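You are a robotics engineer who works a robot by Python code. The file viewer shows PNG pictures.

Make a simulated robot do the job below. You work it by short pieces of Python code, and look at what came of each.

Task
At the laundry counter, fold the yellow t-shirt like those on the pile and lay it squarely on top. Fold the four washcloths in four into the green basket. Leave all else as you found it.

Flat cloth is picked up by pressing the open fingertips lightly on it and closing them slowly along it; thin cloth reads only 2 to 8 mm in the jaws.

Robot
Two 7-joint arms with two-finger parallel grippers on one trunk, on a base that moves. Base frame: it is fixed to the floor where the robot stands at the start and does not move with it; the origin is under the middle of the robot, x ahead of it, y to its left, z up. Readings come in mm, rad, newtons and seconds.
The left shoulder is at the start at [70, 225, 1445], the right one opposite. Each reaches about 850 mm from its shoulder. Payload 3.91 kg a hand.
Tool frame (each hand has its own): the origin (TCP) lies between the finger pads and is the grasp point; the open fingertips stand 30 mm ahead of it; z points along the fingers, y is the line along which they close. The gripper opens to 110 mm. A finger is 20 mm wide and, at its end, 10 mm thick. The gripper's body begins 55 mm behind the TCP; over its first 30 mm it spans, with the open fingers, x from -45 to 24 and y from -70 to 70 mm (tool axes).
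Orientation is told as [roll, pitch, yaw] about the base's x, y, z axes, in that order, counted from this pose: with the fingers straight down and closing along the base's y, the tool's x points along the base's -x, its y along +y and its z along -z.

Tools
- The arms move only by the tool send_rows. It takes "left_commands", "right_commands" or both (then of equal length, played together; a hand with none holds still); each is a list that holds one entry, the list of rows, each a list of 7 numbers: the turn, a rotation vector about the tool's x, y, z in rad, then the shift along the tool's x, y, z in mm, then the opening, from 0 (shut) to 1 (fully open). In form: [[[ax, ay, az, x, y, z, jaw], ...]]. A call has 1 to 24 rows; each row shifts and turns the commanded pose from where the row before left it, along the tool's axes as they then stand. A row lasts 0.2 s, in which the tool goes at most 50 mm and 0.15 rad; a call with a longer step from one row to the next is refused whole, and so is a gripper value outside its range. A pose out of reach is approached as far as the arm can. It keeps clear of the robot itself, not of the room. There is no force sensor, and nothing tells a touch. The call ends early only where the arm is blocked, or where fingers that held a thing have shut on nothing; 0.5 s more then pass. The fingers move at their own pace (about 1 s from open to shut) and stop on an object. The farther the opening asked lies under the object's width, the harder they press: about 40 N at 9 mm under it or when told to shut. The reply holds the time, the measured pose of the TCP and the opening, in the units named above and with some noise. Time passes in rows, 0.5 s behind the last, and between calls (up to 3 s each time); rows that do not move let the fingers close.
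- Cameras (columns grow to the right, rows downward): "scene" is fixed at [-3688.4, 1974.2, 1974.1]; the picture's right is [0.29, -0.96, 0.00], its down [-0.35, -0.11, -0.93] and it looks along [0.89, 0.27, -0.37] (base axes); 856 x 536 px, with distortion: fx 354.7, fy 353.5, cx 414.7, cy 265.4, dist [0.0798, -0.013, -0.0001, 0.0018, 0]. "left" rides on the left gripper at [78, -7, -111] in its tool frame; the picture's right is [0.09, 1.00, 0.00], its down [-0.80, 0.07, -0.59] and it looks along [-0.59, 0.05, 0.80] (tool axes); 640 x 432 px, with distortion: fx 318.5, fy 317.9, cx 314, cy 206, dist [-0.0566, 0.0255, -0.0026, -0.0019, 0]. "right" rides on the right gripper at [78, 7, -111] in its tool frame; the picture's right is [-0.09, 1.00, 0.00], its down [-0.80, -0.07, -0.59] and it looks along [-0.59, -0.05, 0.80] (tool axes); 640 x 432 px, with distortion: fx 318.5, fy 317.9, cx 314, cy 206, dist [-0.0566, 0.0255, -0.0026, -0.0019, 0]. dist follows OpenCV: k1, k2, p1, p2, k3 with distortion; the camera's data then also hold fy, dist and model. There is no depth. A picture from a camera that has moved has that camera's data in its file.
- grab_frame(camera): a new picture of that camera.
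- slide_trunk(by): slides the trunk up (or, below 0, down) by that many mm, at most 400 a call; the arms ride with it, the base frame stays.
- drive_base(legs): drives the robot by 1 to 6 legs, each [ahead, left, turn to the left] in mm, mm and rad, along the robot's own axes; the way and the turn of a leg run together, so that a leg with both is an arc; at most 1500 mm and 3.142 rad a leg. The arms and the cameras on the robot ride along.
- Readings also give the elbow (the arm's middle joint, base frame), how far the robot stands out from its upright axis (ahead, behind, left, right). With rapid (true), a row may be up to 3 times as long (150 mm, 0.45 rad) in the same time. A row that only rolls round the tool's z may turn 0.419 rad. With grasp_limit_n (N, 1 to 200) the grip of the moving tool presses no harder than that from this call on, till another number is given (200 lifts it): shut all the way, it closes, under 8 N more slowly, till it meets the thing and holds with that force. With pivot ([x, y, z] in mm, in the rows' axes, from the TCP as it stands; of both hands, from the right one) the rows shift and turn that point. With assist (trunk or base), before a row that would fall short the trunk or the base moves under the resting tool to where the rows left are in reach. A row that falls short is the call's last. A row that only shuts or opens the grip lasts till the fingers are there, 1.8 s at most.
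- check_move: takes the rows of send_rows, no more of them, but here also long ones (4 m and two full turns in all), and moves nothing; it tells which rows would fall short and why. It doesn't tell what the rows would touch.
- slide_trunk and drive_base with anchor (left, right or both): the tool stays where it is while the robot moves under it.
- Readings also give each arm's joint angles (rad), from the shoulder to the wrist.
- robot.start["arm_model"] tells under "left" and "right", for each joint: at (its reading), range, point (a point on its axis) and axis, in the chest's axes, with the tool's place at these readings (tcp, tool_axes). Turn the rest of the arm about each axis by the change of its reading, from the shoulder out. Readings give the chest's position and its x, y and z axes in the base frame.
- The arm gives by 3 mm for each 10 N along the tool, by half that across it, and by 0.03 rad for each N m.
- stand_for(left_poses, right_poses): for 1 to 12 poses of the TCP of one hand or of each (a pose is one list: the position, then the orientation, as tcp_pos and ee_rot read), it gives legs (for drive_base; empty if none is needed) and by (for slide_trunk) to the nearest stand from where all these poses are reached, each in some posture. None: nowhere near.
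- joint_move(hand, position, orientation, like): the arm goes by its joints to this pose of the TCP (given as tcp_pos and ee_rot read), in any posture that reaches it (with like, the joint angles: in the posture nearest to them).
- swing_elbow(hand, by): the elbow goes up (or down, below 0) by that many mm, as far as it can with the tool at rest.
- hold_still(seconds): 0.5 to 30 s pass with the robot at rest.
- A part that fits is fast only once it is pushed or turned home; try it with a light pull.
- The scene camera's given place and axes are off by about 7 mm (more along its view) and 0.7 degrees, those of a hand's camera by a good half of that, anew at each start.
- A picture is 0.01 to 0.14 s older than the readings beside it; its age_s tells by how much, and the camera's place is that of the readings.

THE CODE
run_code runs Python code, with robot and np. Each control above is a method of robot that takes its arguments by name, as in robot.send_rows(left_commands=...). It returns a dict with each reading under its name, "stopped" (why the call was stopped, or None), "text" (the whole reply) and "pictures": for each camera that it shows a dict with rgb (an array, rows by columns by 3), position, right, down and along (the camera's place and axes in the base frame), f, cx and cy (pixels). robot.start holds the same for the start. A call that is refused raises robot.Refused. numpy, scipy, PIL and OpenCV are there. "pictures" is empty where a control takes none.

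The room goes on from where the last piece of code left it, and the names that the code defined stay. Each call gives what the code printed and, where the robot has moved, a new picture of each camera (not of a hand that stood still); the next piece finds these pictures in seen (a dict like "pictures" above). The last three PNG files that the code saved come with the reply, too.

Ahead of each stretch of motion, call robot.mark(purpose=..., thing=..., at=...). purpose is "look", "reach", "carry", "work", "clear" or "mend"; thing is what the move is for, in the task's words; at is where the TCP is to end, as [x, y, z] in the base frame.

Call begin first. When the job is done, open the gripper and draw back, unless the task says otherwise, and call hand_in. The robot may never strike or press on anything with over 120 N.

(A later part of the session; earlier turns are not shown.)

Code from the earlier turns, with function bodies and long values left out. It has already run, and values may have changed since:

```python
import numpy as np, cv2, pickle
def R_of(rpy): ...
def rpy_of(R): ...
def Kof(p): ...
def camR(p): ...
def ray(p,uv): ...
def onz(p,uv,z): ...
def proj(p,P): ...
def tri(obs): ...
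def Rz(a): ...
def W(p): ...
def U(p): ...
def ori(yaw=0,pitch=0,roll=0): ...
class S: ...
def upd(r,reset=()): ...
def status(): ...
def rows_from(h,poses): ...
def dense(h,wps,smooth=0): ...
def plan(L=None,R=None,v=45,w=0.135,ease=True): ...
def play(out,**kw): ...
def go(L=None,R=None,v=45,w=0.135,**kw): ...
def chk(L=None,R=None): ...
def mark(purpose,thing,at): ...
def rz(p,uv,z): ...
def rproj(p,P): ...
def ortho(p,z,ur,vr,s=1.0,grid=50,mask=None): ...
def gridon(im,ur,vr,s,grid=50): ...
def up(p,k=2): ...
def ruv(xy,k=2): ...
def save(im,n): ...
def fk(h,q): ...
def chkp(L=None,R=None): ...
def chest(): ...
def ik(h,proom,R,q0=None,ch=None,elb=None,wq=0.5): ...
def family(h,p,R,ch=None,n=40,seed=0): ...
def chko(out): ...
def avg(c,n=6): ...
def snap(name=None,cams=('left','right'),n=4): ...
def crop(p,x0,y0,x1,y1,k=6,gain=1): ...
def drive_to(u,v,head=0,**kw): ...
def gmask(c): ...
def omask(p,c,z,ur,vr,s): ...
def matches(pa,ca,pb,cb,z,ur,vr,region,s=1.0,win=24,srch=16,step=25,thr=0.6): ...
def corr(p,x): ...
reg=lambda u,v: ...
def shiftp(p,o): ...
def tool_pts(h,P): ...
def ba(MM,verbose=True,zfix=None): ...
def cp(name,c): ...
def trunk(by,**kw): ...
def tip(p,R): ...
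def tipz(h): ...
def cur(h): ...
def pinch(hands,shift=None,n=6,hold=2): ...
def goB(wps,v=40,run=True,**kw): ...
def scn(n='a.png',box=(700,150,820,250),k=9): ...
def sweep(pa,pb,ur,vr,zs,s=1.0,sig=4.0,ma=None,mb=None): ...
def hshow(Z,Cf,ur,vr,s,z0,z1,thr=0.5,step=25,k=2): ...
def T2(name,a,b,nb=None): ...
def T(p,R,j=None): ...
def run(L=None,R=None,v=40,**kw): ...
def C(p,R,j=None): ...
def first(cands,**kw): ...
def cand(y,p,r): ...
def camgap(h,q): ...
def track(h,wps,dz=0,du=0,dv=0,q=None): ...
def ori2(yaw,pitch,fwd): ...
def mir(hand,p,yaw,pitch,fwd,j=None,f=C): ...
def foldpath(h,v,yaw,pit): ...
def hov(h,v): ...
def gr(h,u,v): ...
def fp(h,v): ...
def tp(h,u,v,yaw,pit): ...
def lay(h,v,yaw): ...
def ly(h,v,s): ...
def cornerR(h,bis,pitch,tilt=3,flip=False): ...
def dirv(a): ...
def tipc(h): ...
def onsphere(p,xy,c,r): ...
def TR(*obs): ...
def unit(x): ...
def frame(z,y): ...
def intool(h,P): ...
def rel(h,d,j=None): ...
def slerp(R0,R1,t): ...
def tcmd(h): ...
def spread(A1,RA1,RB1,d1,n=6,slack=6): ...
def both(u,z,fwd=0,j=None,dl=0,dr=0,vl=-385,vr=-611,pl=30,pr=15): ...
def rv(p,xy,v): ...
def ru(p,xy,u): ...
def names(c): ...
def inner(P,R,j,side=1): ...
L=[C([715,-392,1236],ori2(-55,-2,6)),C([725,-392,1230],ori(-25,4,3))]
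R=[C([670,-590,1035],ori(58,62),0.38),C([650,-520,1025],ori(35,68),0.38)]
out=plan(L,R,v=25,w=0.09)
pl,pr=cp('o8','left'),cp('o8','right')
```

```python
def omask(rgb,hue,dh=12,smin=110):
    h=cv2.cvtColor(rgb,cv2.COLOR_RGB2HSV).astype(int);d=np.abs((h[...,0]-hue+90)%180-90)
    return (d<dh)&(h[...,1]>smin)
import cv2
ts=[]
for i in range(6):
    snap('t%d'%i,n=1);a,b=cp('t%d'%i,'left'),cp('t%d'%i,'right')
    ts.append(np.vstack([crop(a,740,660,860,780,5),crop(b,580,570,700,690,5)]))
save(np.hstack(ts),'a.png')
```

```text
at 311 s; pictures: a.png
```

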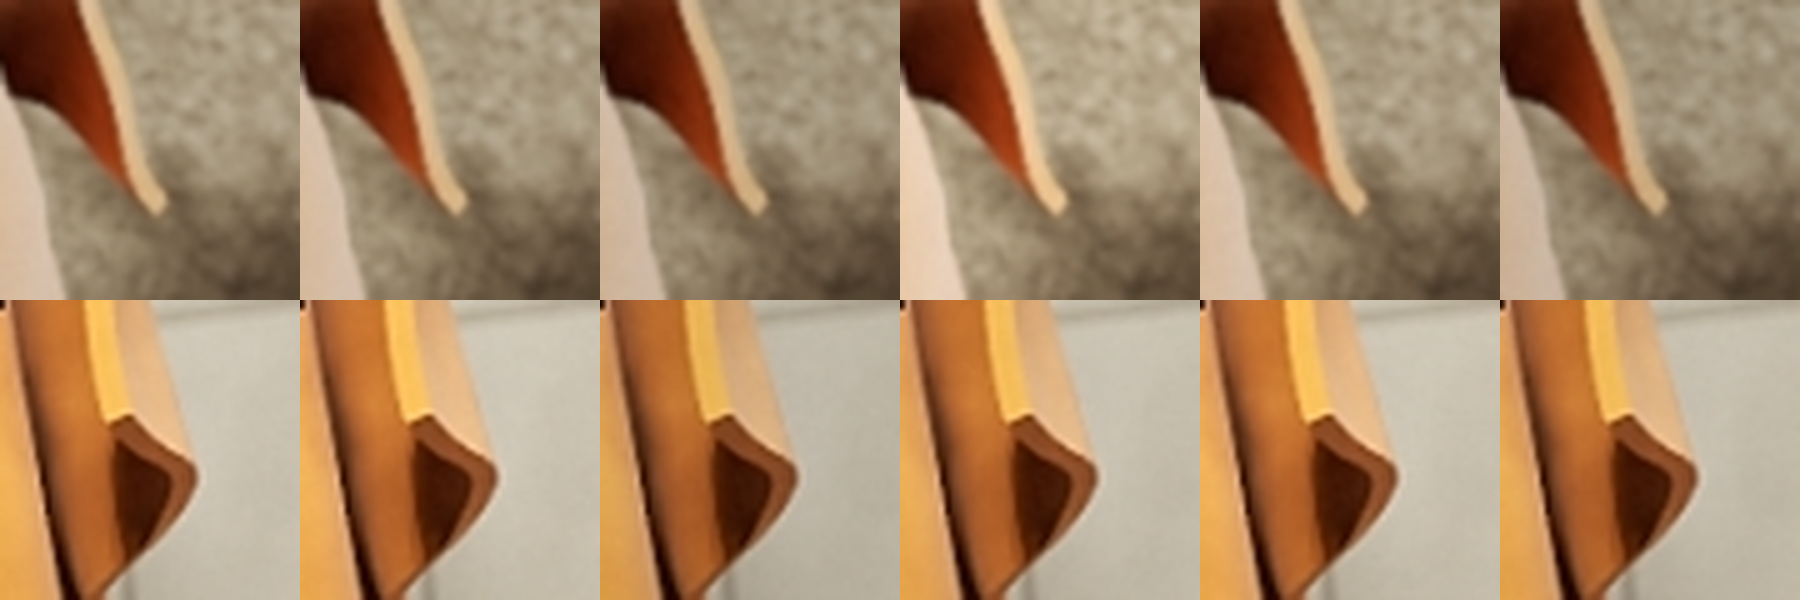

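```python
Bc,e=T2('t5',(805,744),(628,617));print(Bc,e,np.linalg.norm(Bc-tipc('left')))
Rg=ori(24,72);zt=U(Rg[:,2]);xt=U(Rg[:,0])
tg=Bc+22*zt-3*xt
R=[C(tg-50*zt,Rg,0.36),C(tg,Rg,0.36)]
mark('reach','orange washcloth',R[-1][0])
print(run(None,R,v=[25,15]));status()
snap('o9',n=1)
pl,pr=cp('o9','left'),cp('o9','right')
save(np.hstack([crop(pl,640,560,960,860,6),crop(pr,500,400,820,700,6)]),'a.png')
```

```text
[ 716.1 -460.1 1006.6] 0.1 233.84177646505933
True
left room [ 722.8 -393.7 1260.5] err [ 0.4 -1.1  0.6] rot err 0.006 grip 2.7 elb [ 599. -130. 1589.] q [ 2.1   0.1  -1.91  1.66 -1.26  0.4   2.68]
right room [ 709.4 -463.  1012.7] err [-0.6 -0.2  0.8] rot err 0.004 grip 40.5 elb [ 331. -782. 1211.] q [-0.06  0.74 -1.    1.84  0.53 -0.16  0.51]
base room [ 266. -368.] head 0.2 chest z 1444.1 t 313.0 stopped None
at 314 s; pictures: scene, right, a.png
```

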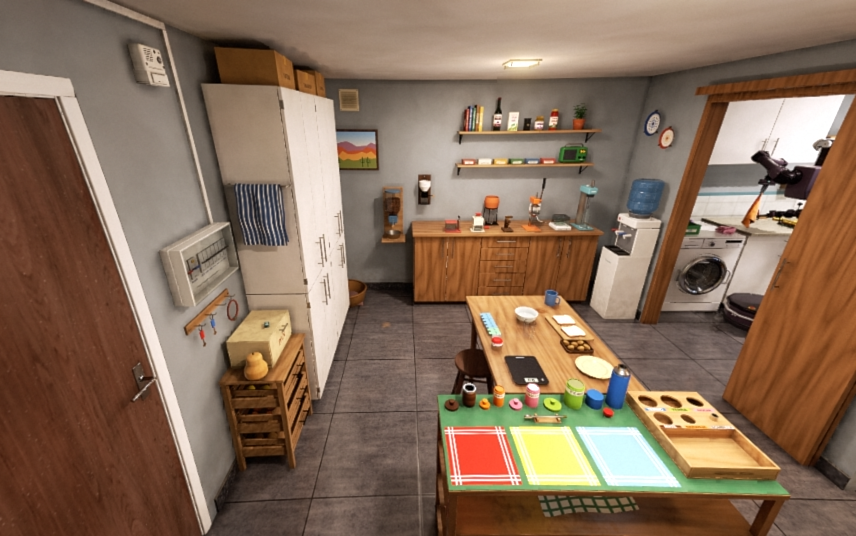

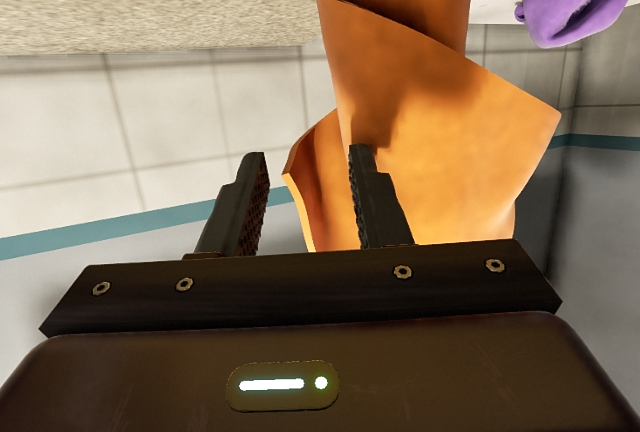

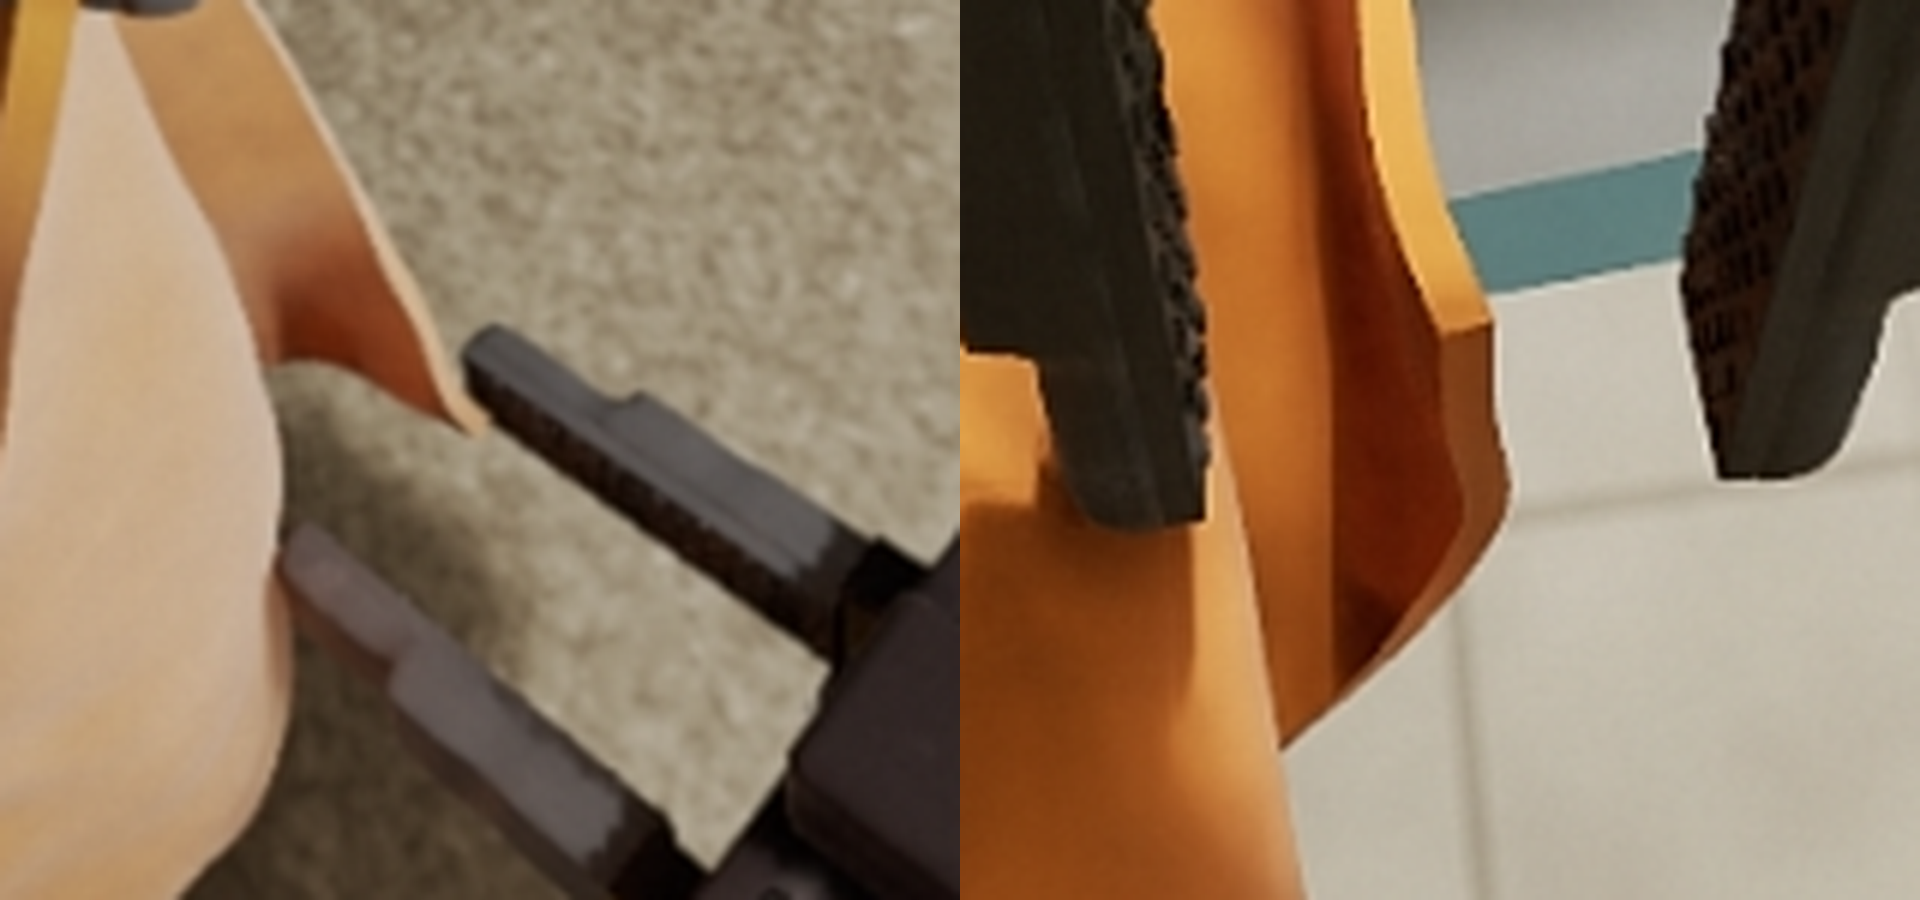

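```python
Bc,e=T2('o9',(801,702),(668,508));print(Bc,e,intool('right',Bc))
snap('o10',n=1)
pl,pr=cp('o10','left'),cp('o10','right')
save(np.hstack([crop(pl,640,560,960,860,6),crop(pr,500,400,820,700,6)]),'a.png')
```

```text
[ 732.9 -460.7 1010.7] 6.5 [-5.  -7.4 21.9]
at 316 s; pictures: a.png
```

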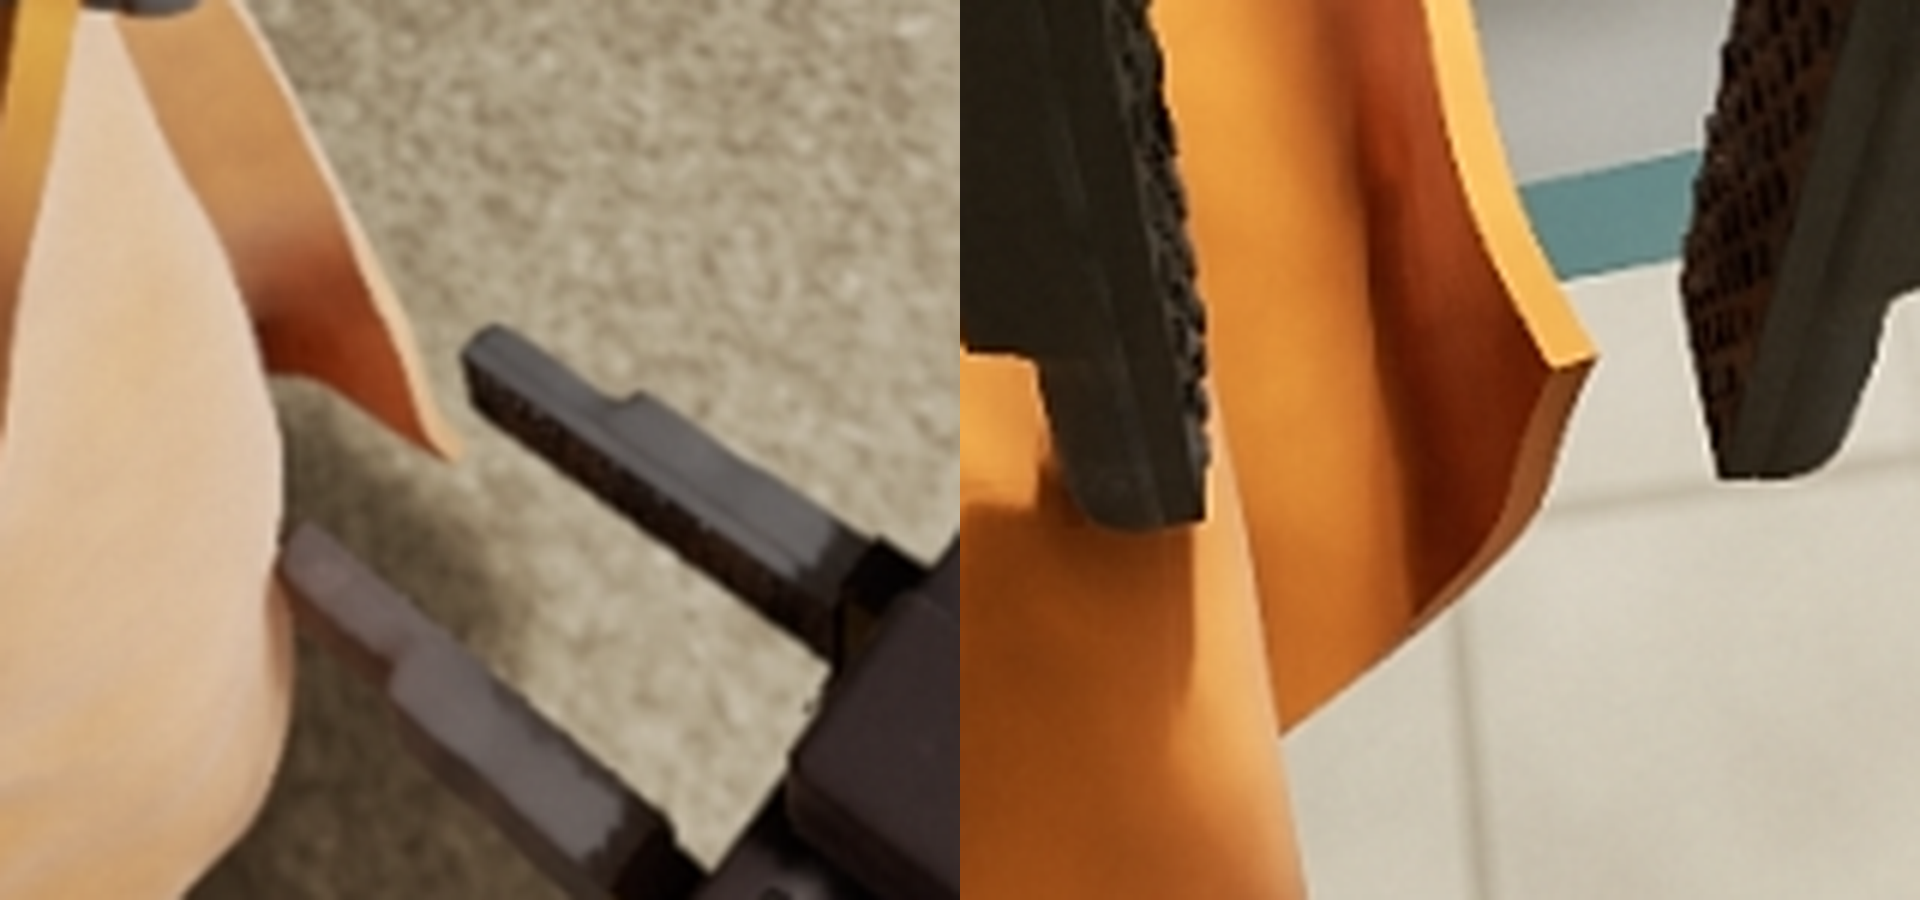

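```python
R=[rel('right',[-1,-3,4],0.24),rel('right',[-2,-4,11],0.16)]
print(run(None,R,v=4))
snap('o11',n=1)
pl,pr=cp('o11','left'),cp('o11','right')
save(np.hstack([crop(pl,640,560,960,860,6),crop(pr,500,400,820,700,6)]),'a.png');status()
```

```text
True
left room [ 723.  -393.4 1260.4] err [ 0.6 -0.9  0.5] rot err 0.006 grip 2.7 elb [ 599. -130. 1589.] q [ 2.1   0.1  -1.91  1.66 -1.26  0.4   2.68]
right room [ 721.4 -462.5 1011.2] err [-0.3 -0.5  0.8] rot err 0.006 grip 17.5 elb [ 337. -778. 1208.] q [-0.04  0.72 -0.99  1.82  0.5  -0.16  0.52]
base room [ 266. -368.] head 0.2 chest z 1444.1 t 317.5 stopped None
at 319 s; pictures: scene, right, a.png
```

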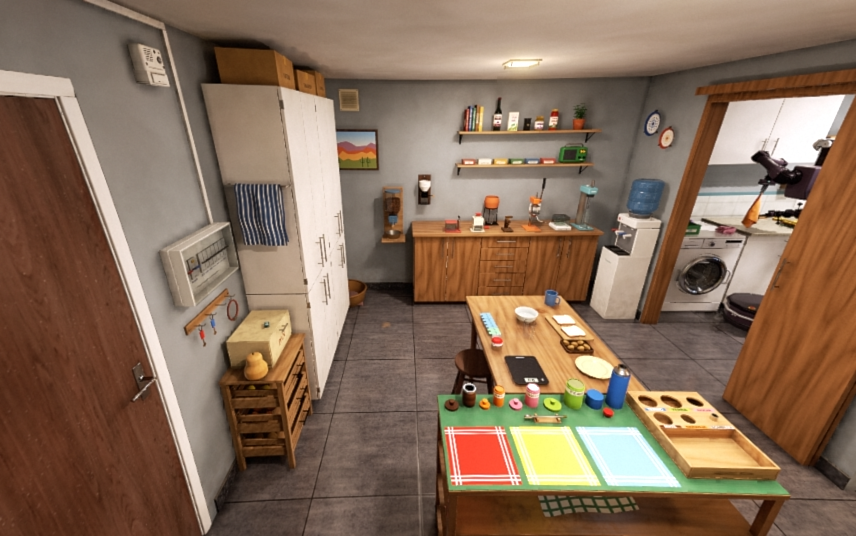

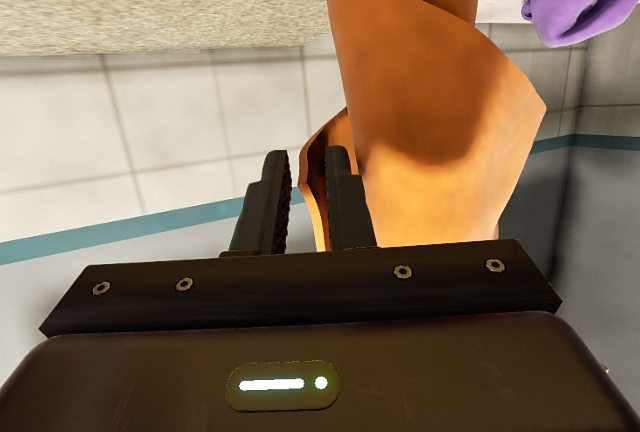

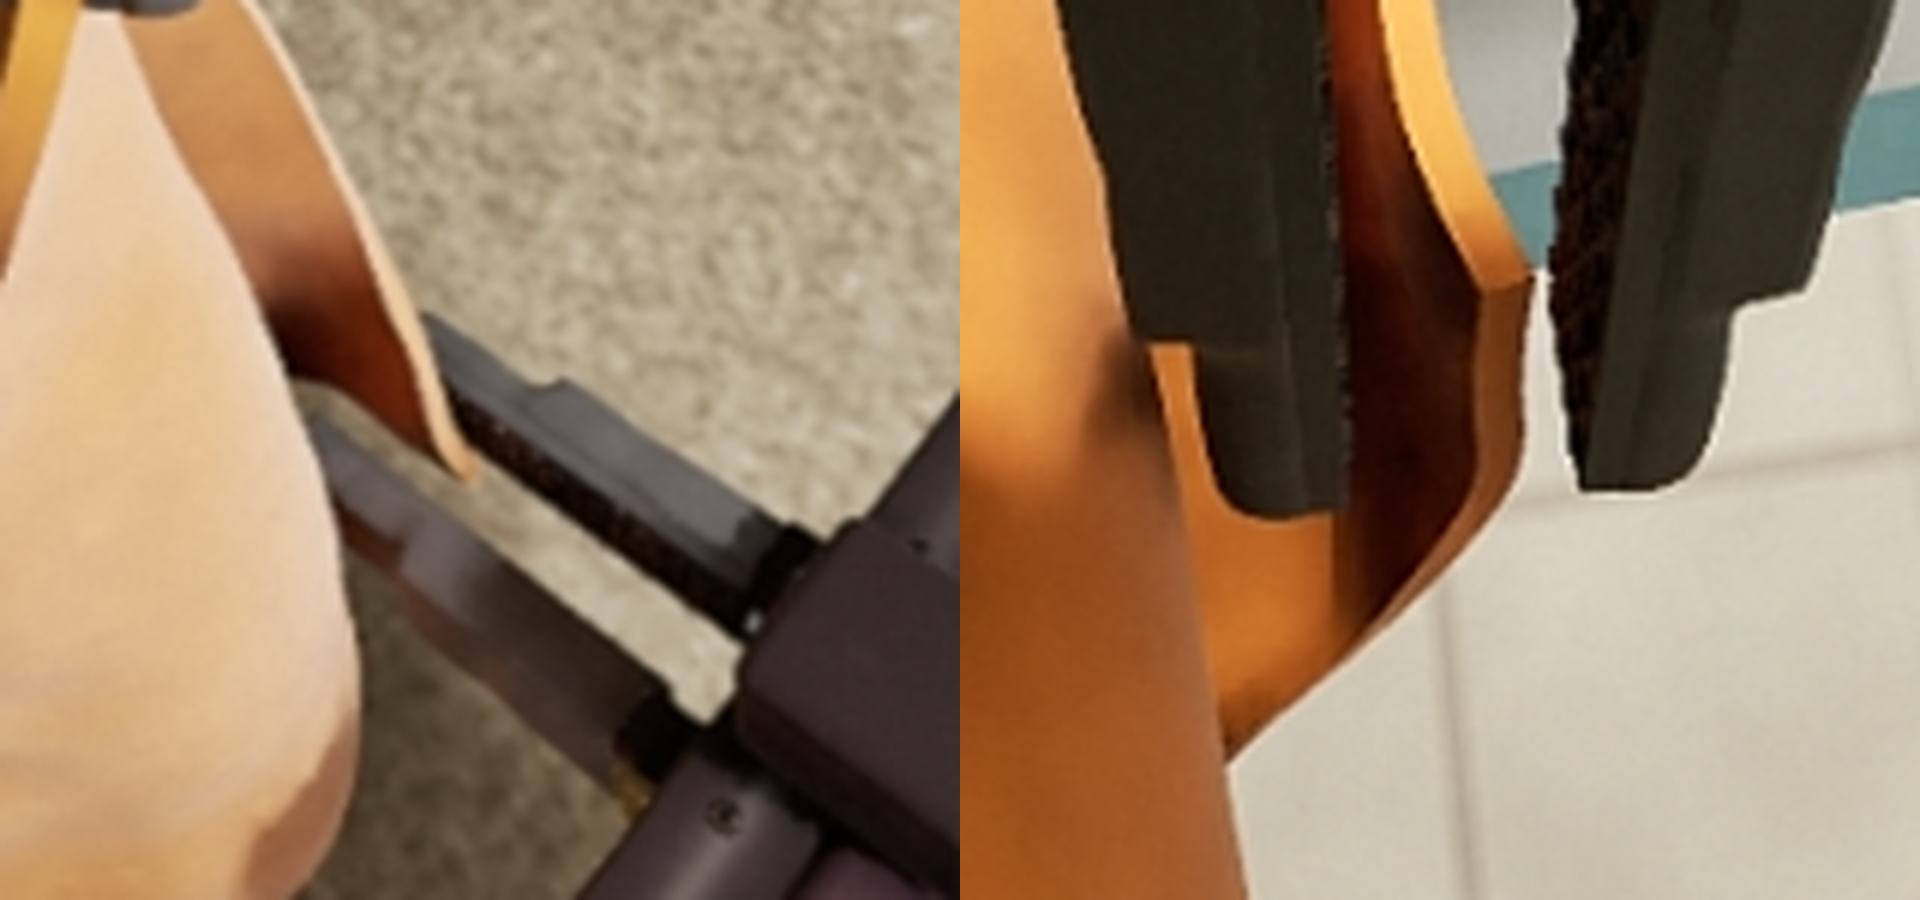

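```python
Bc,e=T2('o11',(797,719),(682,495));print(Bc,e,intool('right',Bc))
mark('work','orange washcloth',cur('right'))
pinch(['right'],None,2,2);status()
L,R=spread([665,-322,1170],ori2(-89,30,0),ori2(90,15,0),233)
out=plan(L,R,v=28);print(len(out['left']),chko(out))
```

```text
[ 729.2 -462.6 1005.5] 0.2 [ 3.2 -3.3  8.5]
left room [ 723.  -393.4 1260.4] err [ 0.6 -0.9  0.5] rot err 0.006 grip 2.7 elb [ 599. -130. 1589.] q [ 2.1   0.1  -1.91  1.66 -1.26  0.4   2.68]
right room [ 721.2 -462.3 1010.7] err [-0.6 -0.3  0.3] rot err 0.004 grip 2.7 elb [ 337. -778. 1208.] q [-0.04  0.72 -0.99  1.81  0.51 -0.16  0.52]
base room [ 266. -368.] head 0.2 chest z 1444.1 t 321.2 stopped None
12 every row is in reach
at 322 s; pictures: scene, right
```

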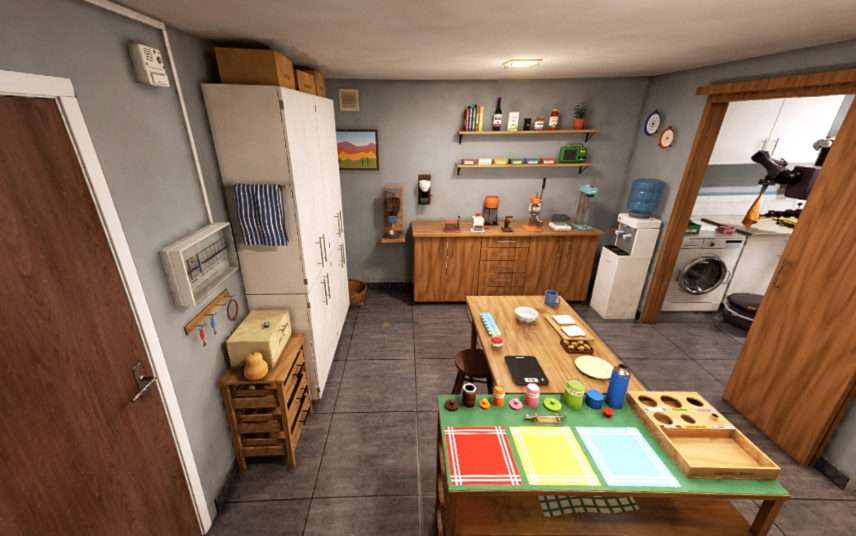

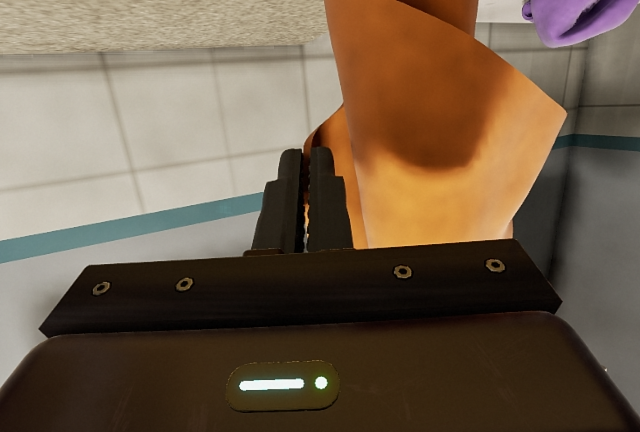

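```python
mark('work','orange washcloth',R[-1][0])
play(out);status()
snap('o12',n=1)
save(np.hstack([crop(cp('o12','left'),400,300,900,864,3),crop(cp('o12','right'),400,300,900,864,3)]),'a.png');scn('c.png',(700,150,820,250),9)
```

```text
left room [ 664.7 -308.  1196.6] err [ 0.  -1.   0.6] rot err 0.004 grip 2.7 elb [ 535.   67. 1528.] q [ 2.02  0.82 -2.16  2.17 -0.68  0.23  1.39]
right room [ 664.  -563.5 1199.2] err [-1.  -0.7  0.2] rot err 0.004 grip 2.5 elb [ 481. -855. 1427.] q [ 1.42  1.13 -1.35  2.14 -1.45  0.13  1.02]
base room [ 266. -368.] head 0.2 chest z 1444.0 t 324.7 stopped None
at 327 s; pictures: scene, right, left, a.png, c.png
```

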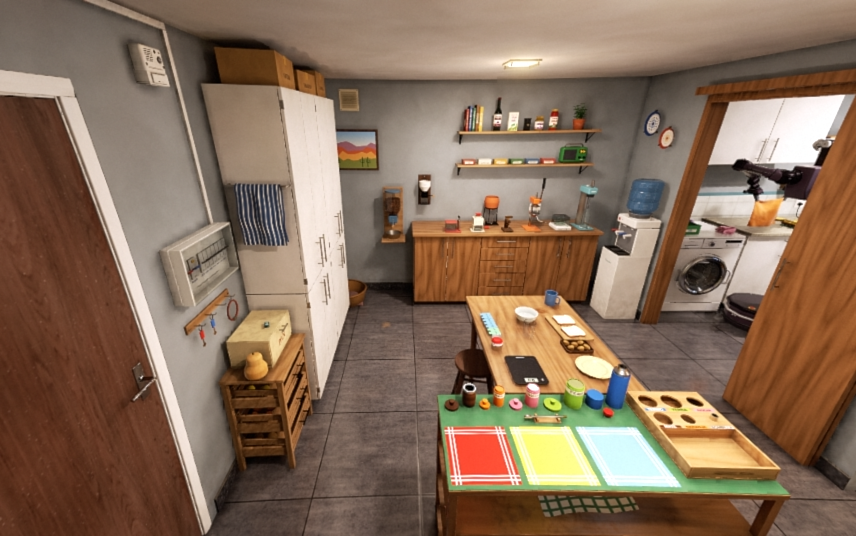

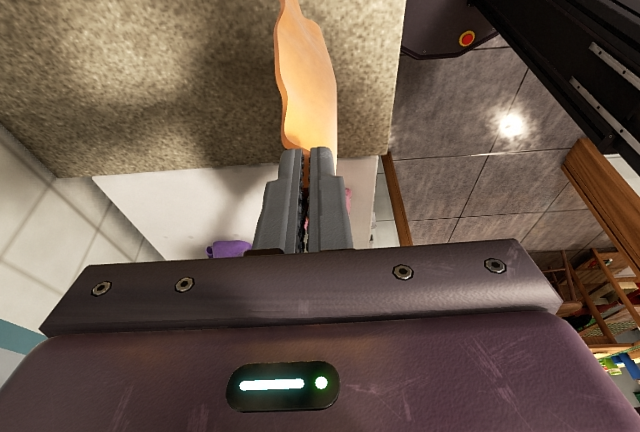

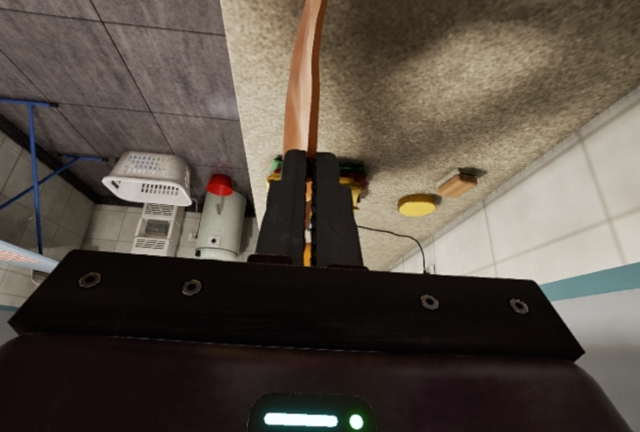

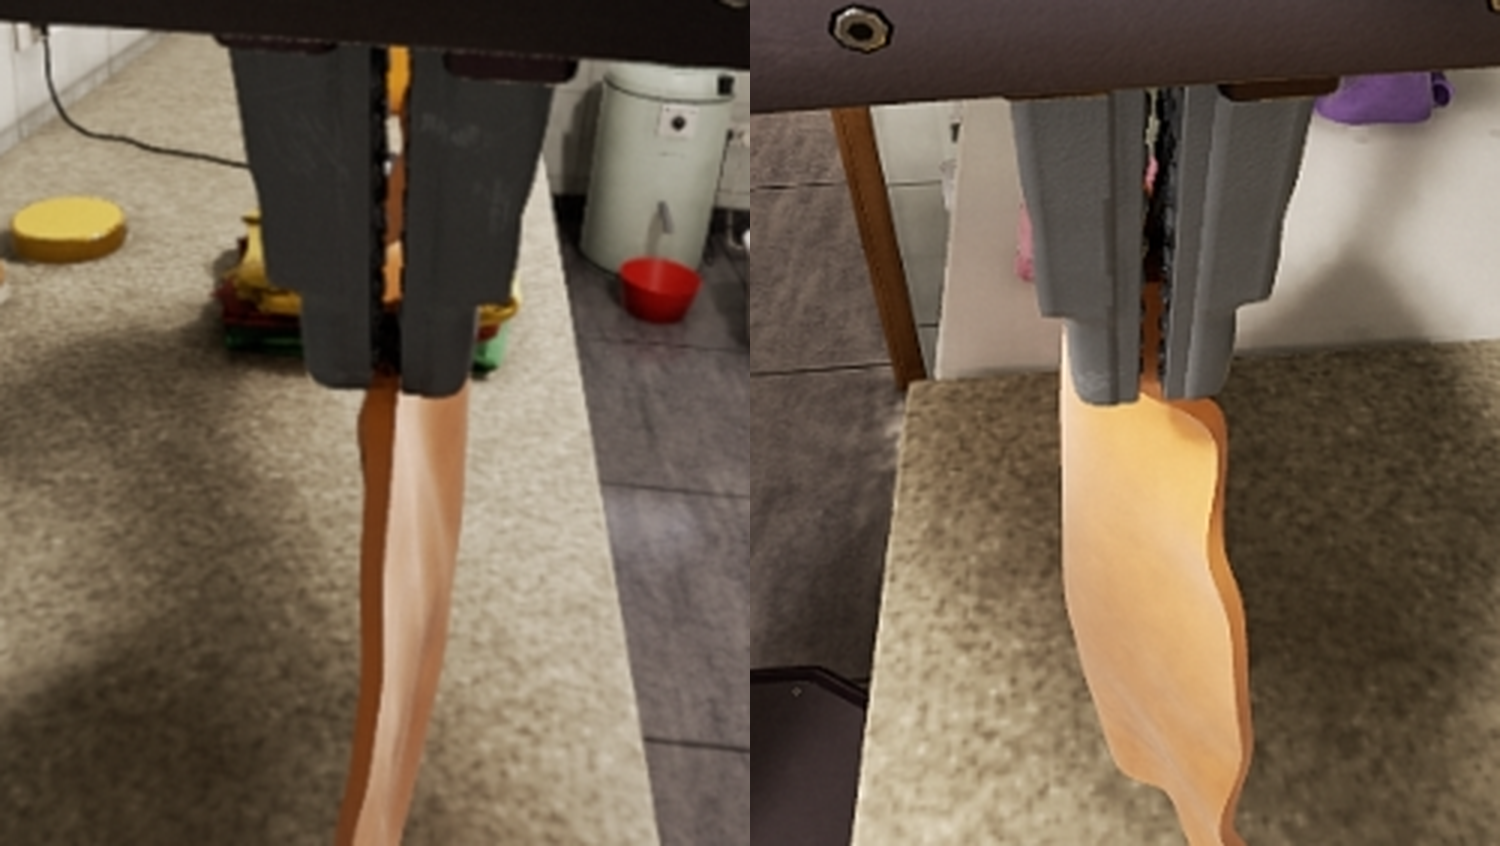

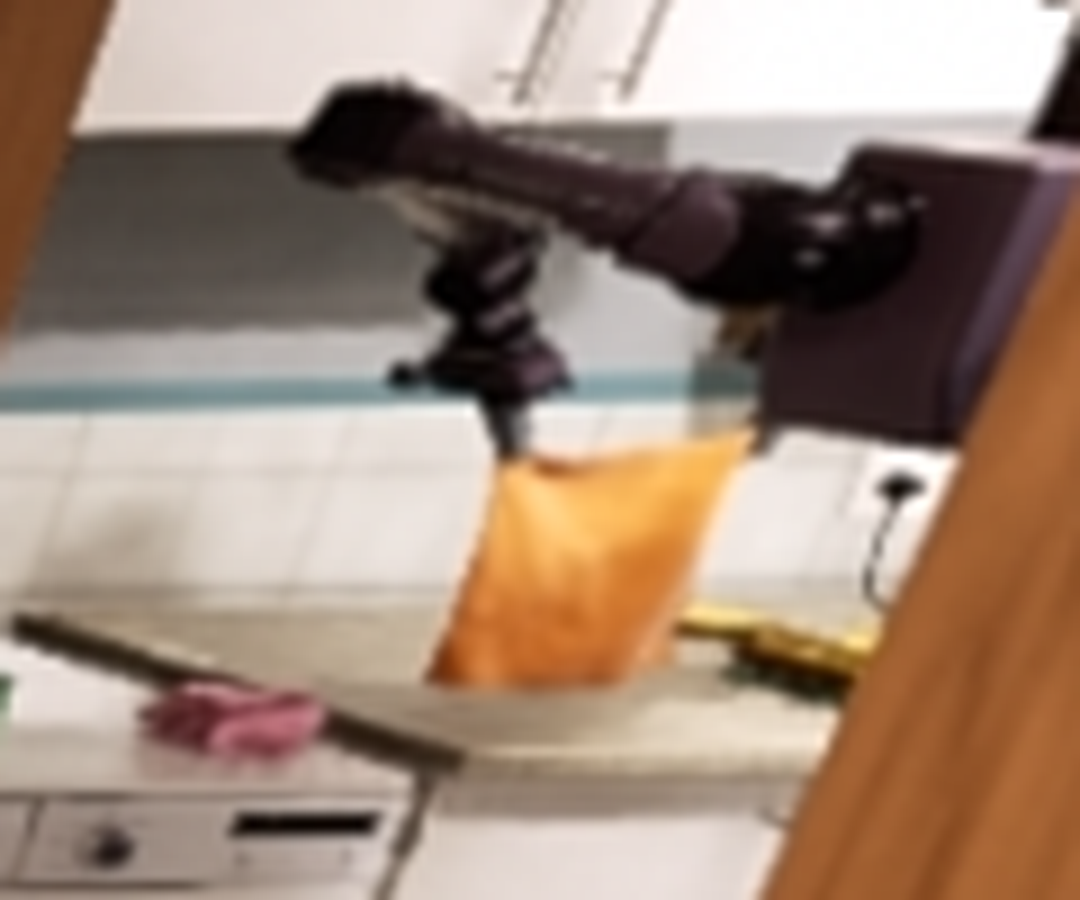

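```python
kw=dict(vl=-324,vr=-564)
w=[both(675,1142,**kw),both(735,1103,**kw),both(805,1062,**kw),both(865,1032,**kw),both(892,1005,**kw)]
L=[a for a,b in w];R=[b for a,b in w]
mark('work','orange washcloth',R[-1][0])
print(run(L,R,v=28));status()
snap('o13',n=2)
p=cp('o13','right');q=cp('o13','left')
save(np.vstack([ortho(p,884,(680,930),(-640,-260),2.2,50),ortho(q,884,(680,930),(-640,-260),2.2,50)]),'a.png')
```

```text
True
left room [ 893.8 -308.7 1031.9] err [2.1 0.3 0.9] rot err 0.003 grip 2.7 elb [ 629.  -87. 1407.] q [ 1.48  0.24 -2.2   0.89 -0.52  0.65  1.02]
right room [ 892.3 -572.5 1033.5] err [ 0.3 -0.7 -0.5] rot err 0.002 grip 2.5 elb [ 614. -690. 1387.] q [ 1.39  0.4  -1.81  0.75 -1.12  0.35  0.41]
base room [ 266. -368.] head 0.2 chest z 1443.5 t 330.2 stopped None
at 330 s; pictures: scene, right, left, a.png
```

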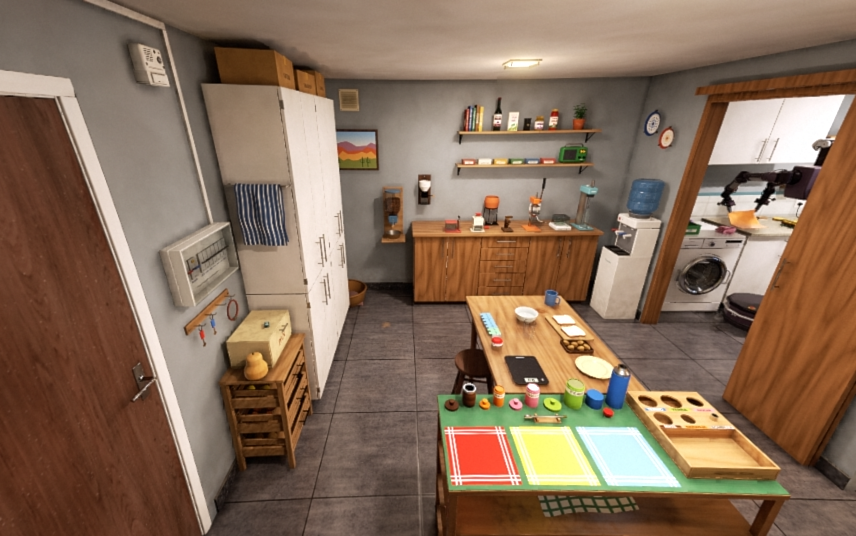

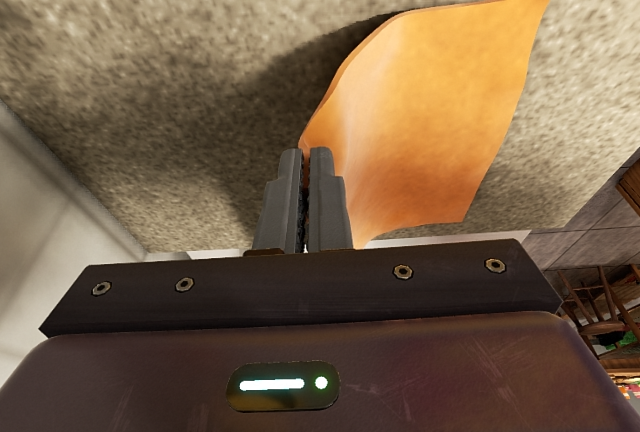

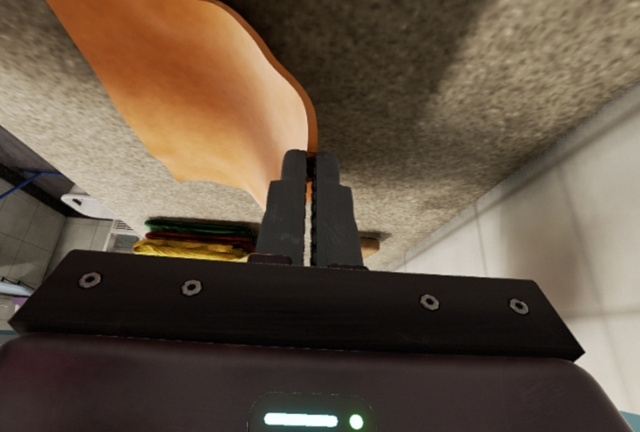

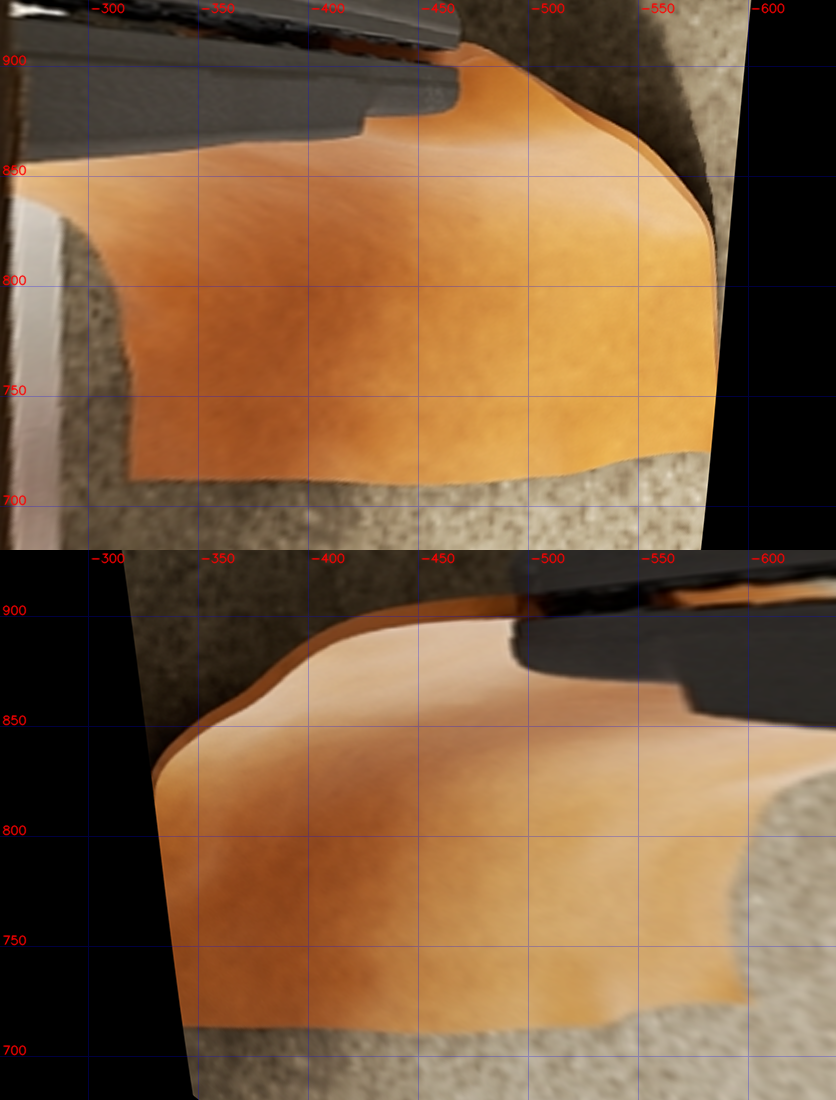

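```python
kw=dict(vl=-331,vr=-578)
w=[both(842,992,8,vl=-327,vr=-570,dr=5),both(788,966,17,dr=12,**kw),both(748,932,26,dr=18,**kw),both(727,900,30,dr=22,**kw)]
L=[a for a,b in w];R=[b for a,b in w]
mark('work','orange washcloth',R[-1][0])
print(run(L,R,v=25));status()
snap('o14',n=2)
p=cp('o14','right');q=cp('o14','left')
save(np.vstack([crop(q,280,400,1040,800,4),crop(p,280,400,1040,800,4)]),'a.png')
```

```text
True
left room [ 713.9 -316.   923.2] err [ 0.1 -0.   0.8] rot err 0.002 grip 2.7 elb [ 556.   22. 1323.] q [ 1.12  0.64 -2.18  1.63  0.09 -0.35  0.49]
right room [ 731.  -585.9  925.6] err [-3.5 -0.1  0.5] rot err 0.003 grip 2.5 elb [ 476. -836. 1337.] q [ 0.95  1.01 -1.86  1.7  -0.15 -0.38  0.25]
base room [ 266. -368.] head 0.2 chest z 1443.7 t 333.0 stopped None
at 333 s; pictures: scene, right, left, a.png
```

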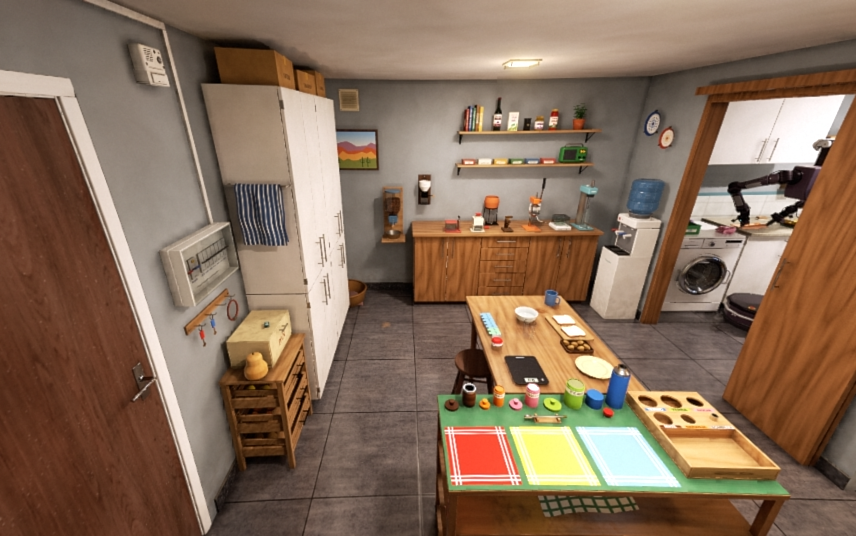

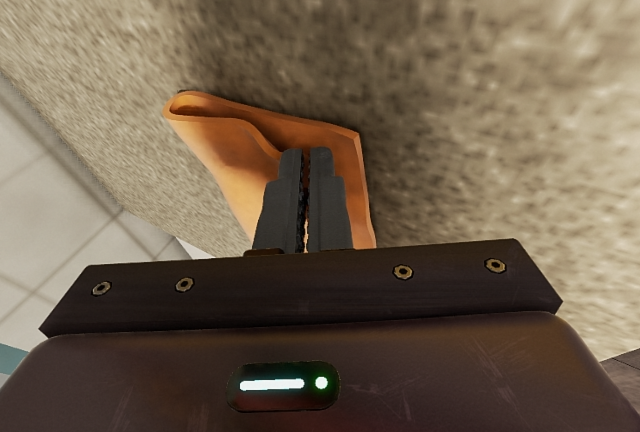

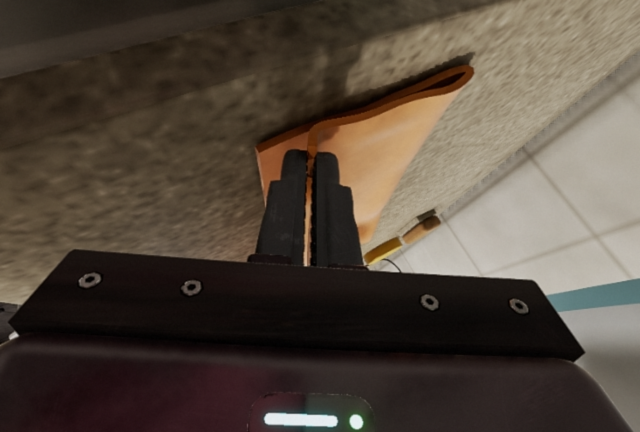

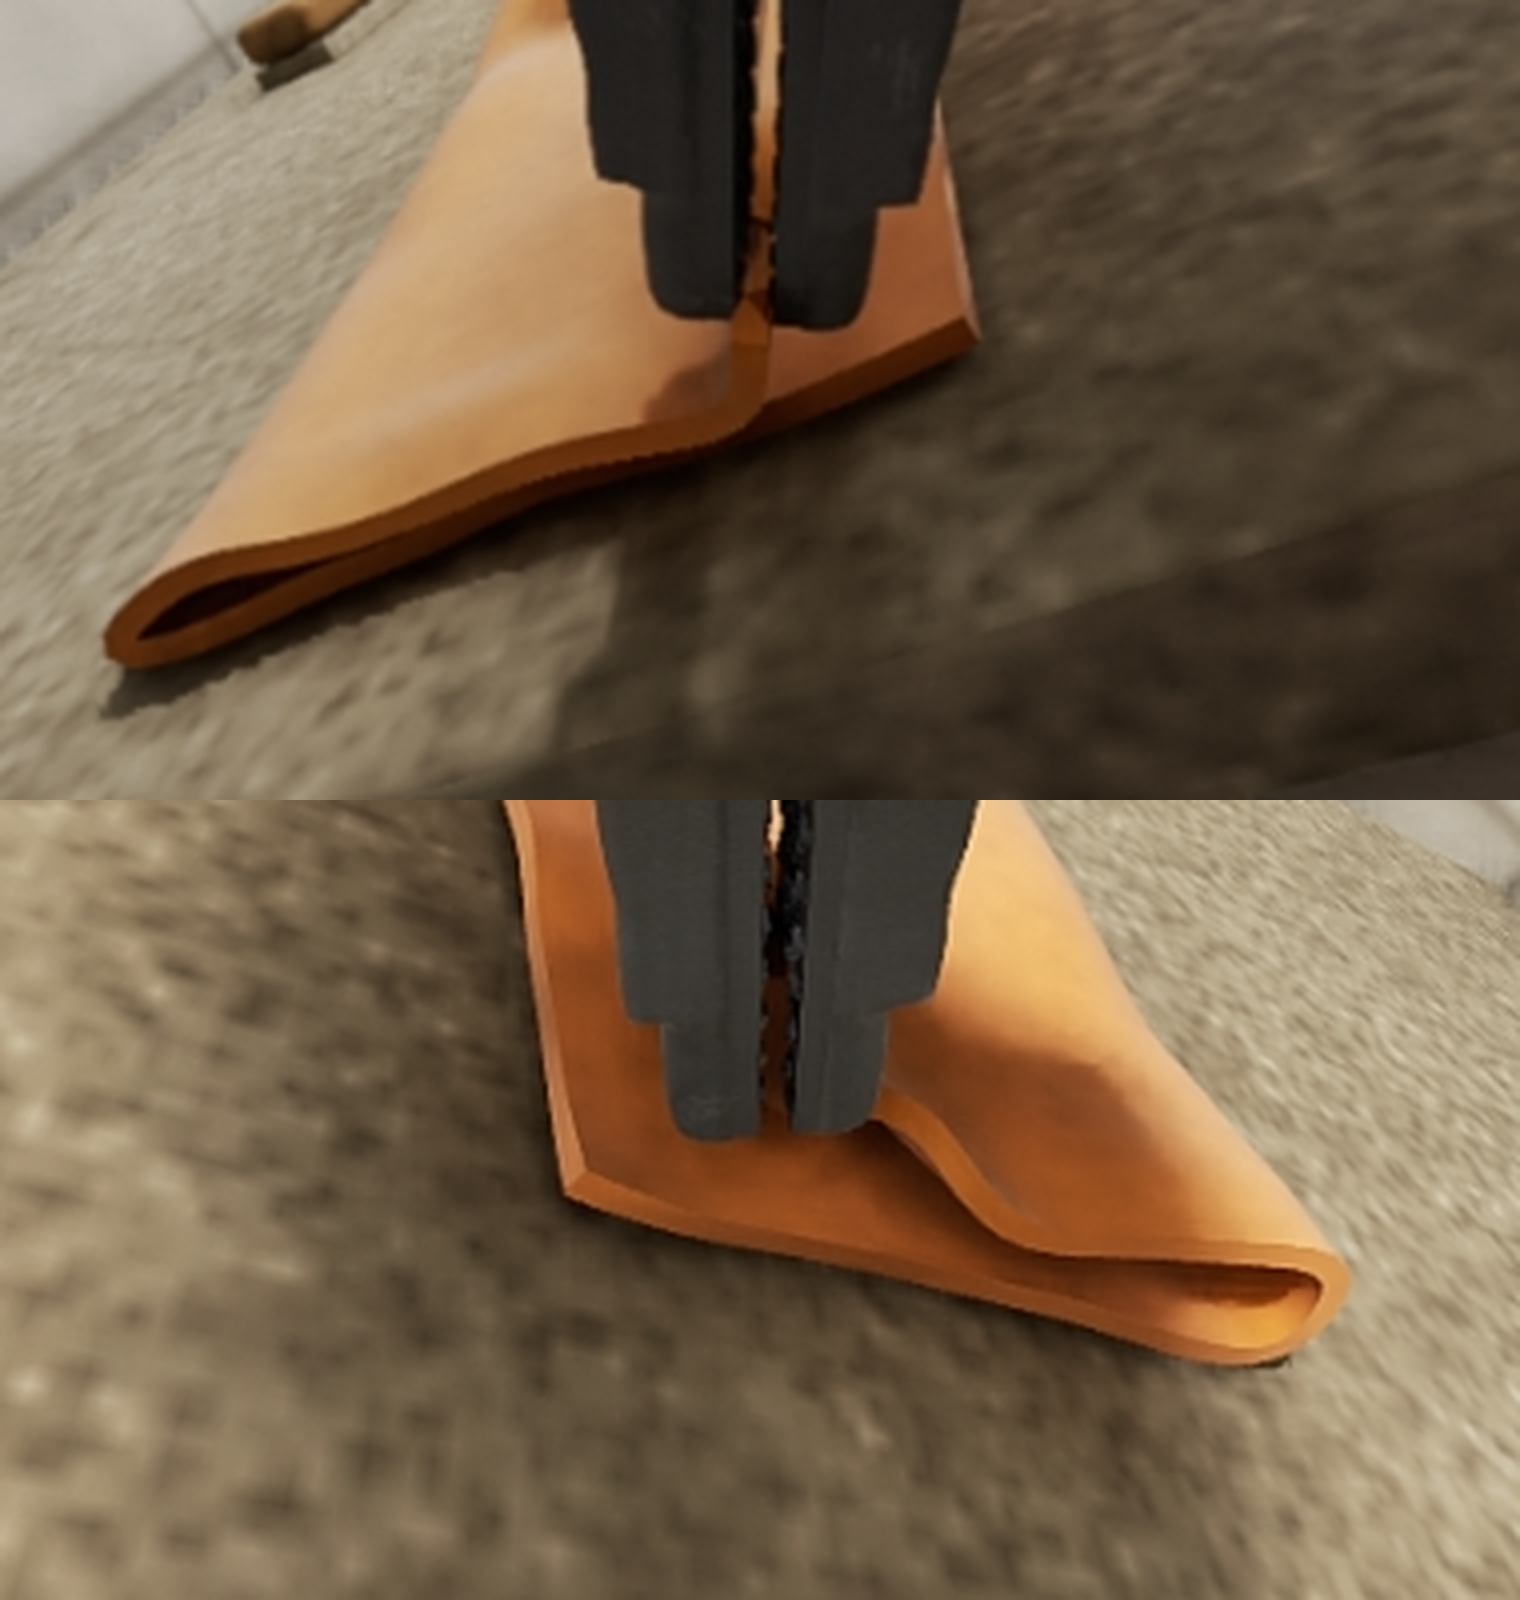

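```python
kw=dict(vl=-332,vr=-582)
w=[both(724,902,30,0.15,dr=22,**kw),both(716,905,30,0.3,dr=22,**kw),both(698,925,28,0.33,dr=22,**kw)]
L=[a for a,b in w]+[C([700,-290,985],ori2(-70,15,12),0.4),C([715,-215,1040],ori(-52,15),0.45)]
R=[b for a,b in w]+[C([730,-580,960],ori2(55,10,18),0.38),C([782,-574,950],ori(0,14,4),0.38)]
mark('clear','orange washcloth',R[-1][0])
print(run(L,R,v=[3,5,15,35,35]));status()
snap('o15',n=3)
p=cp('o15','right');q=cp('o15','left')
save(np.vstack([ortho(p,888,(680,900),(-640,-280),2.4,50),ortho(q,888,(680,900),(-640,-280),2.4,50)]),'a.png')
```

```text
True
left room [ 710.7 -209.1 1069.2] err [ 0.5 -0.2  0.2] rot err 0.005 grip 49.7 elb [ 530.   84. 1408.] q [ 1.41  0.92 -1.78  1.95 -1.02 -0.24  1.61]
right room [ 774.9 -577.   979.1] err [ 0.1 -0.9  0.1] rot err 0.003 grip 42.2 elb [ 517. -799. 1324.] q [ 0.97  0.82 -1.43  1.56 -0.97 -0.46  2.09]
base room [ 266. -368.] head 0.2 chest z 1444.4 t 337.8 stopped None
at 338 s; pictures: scene, right, left, a.png
```

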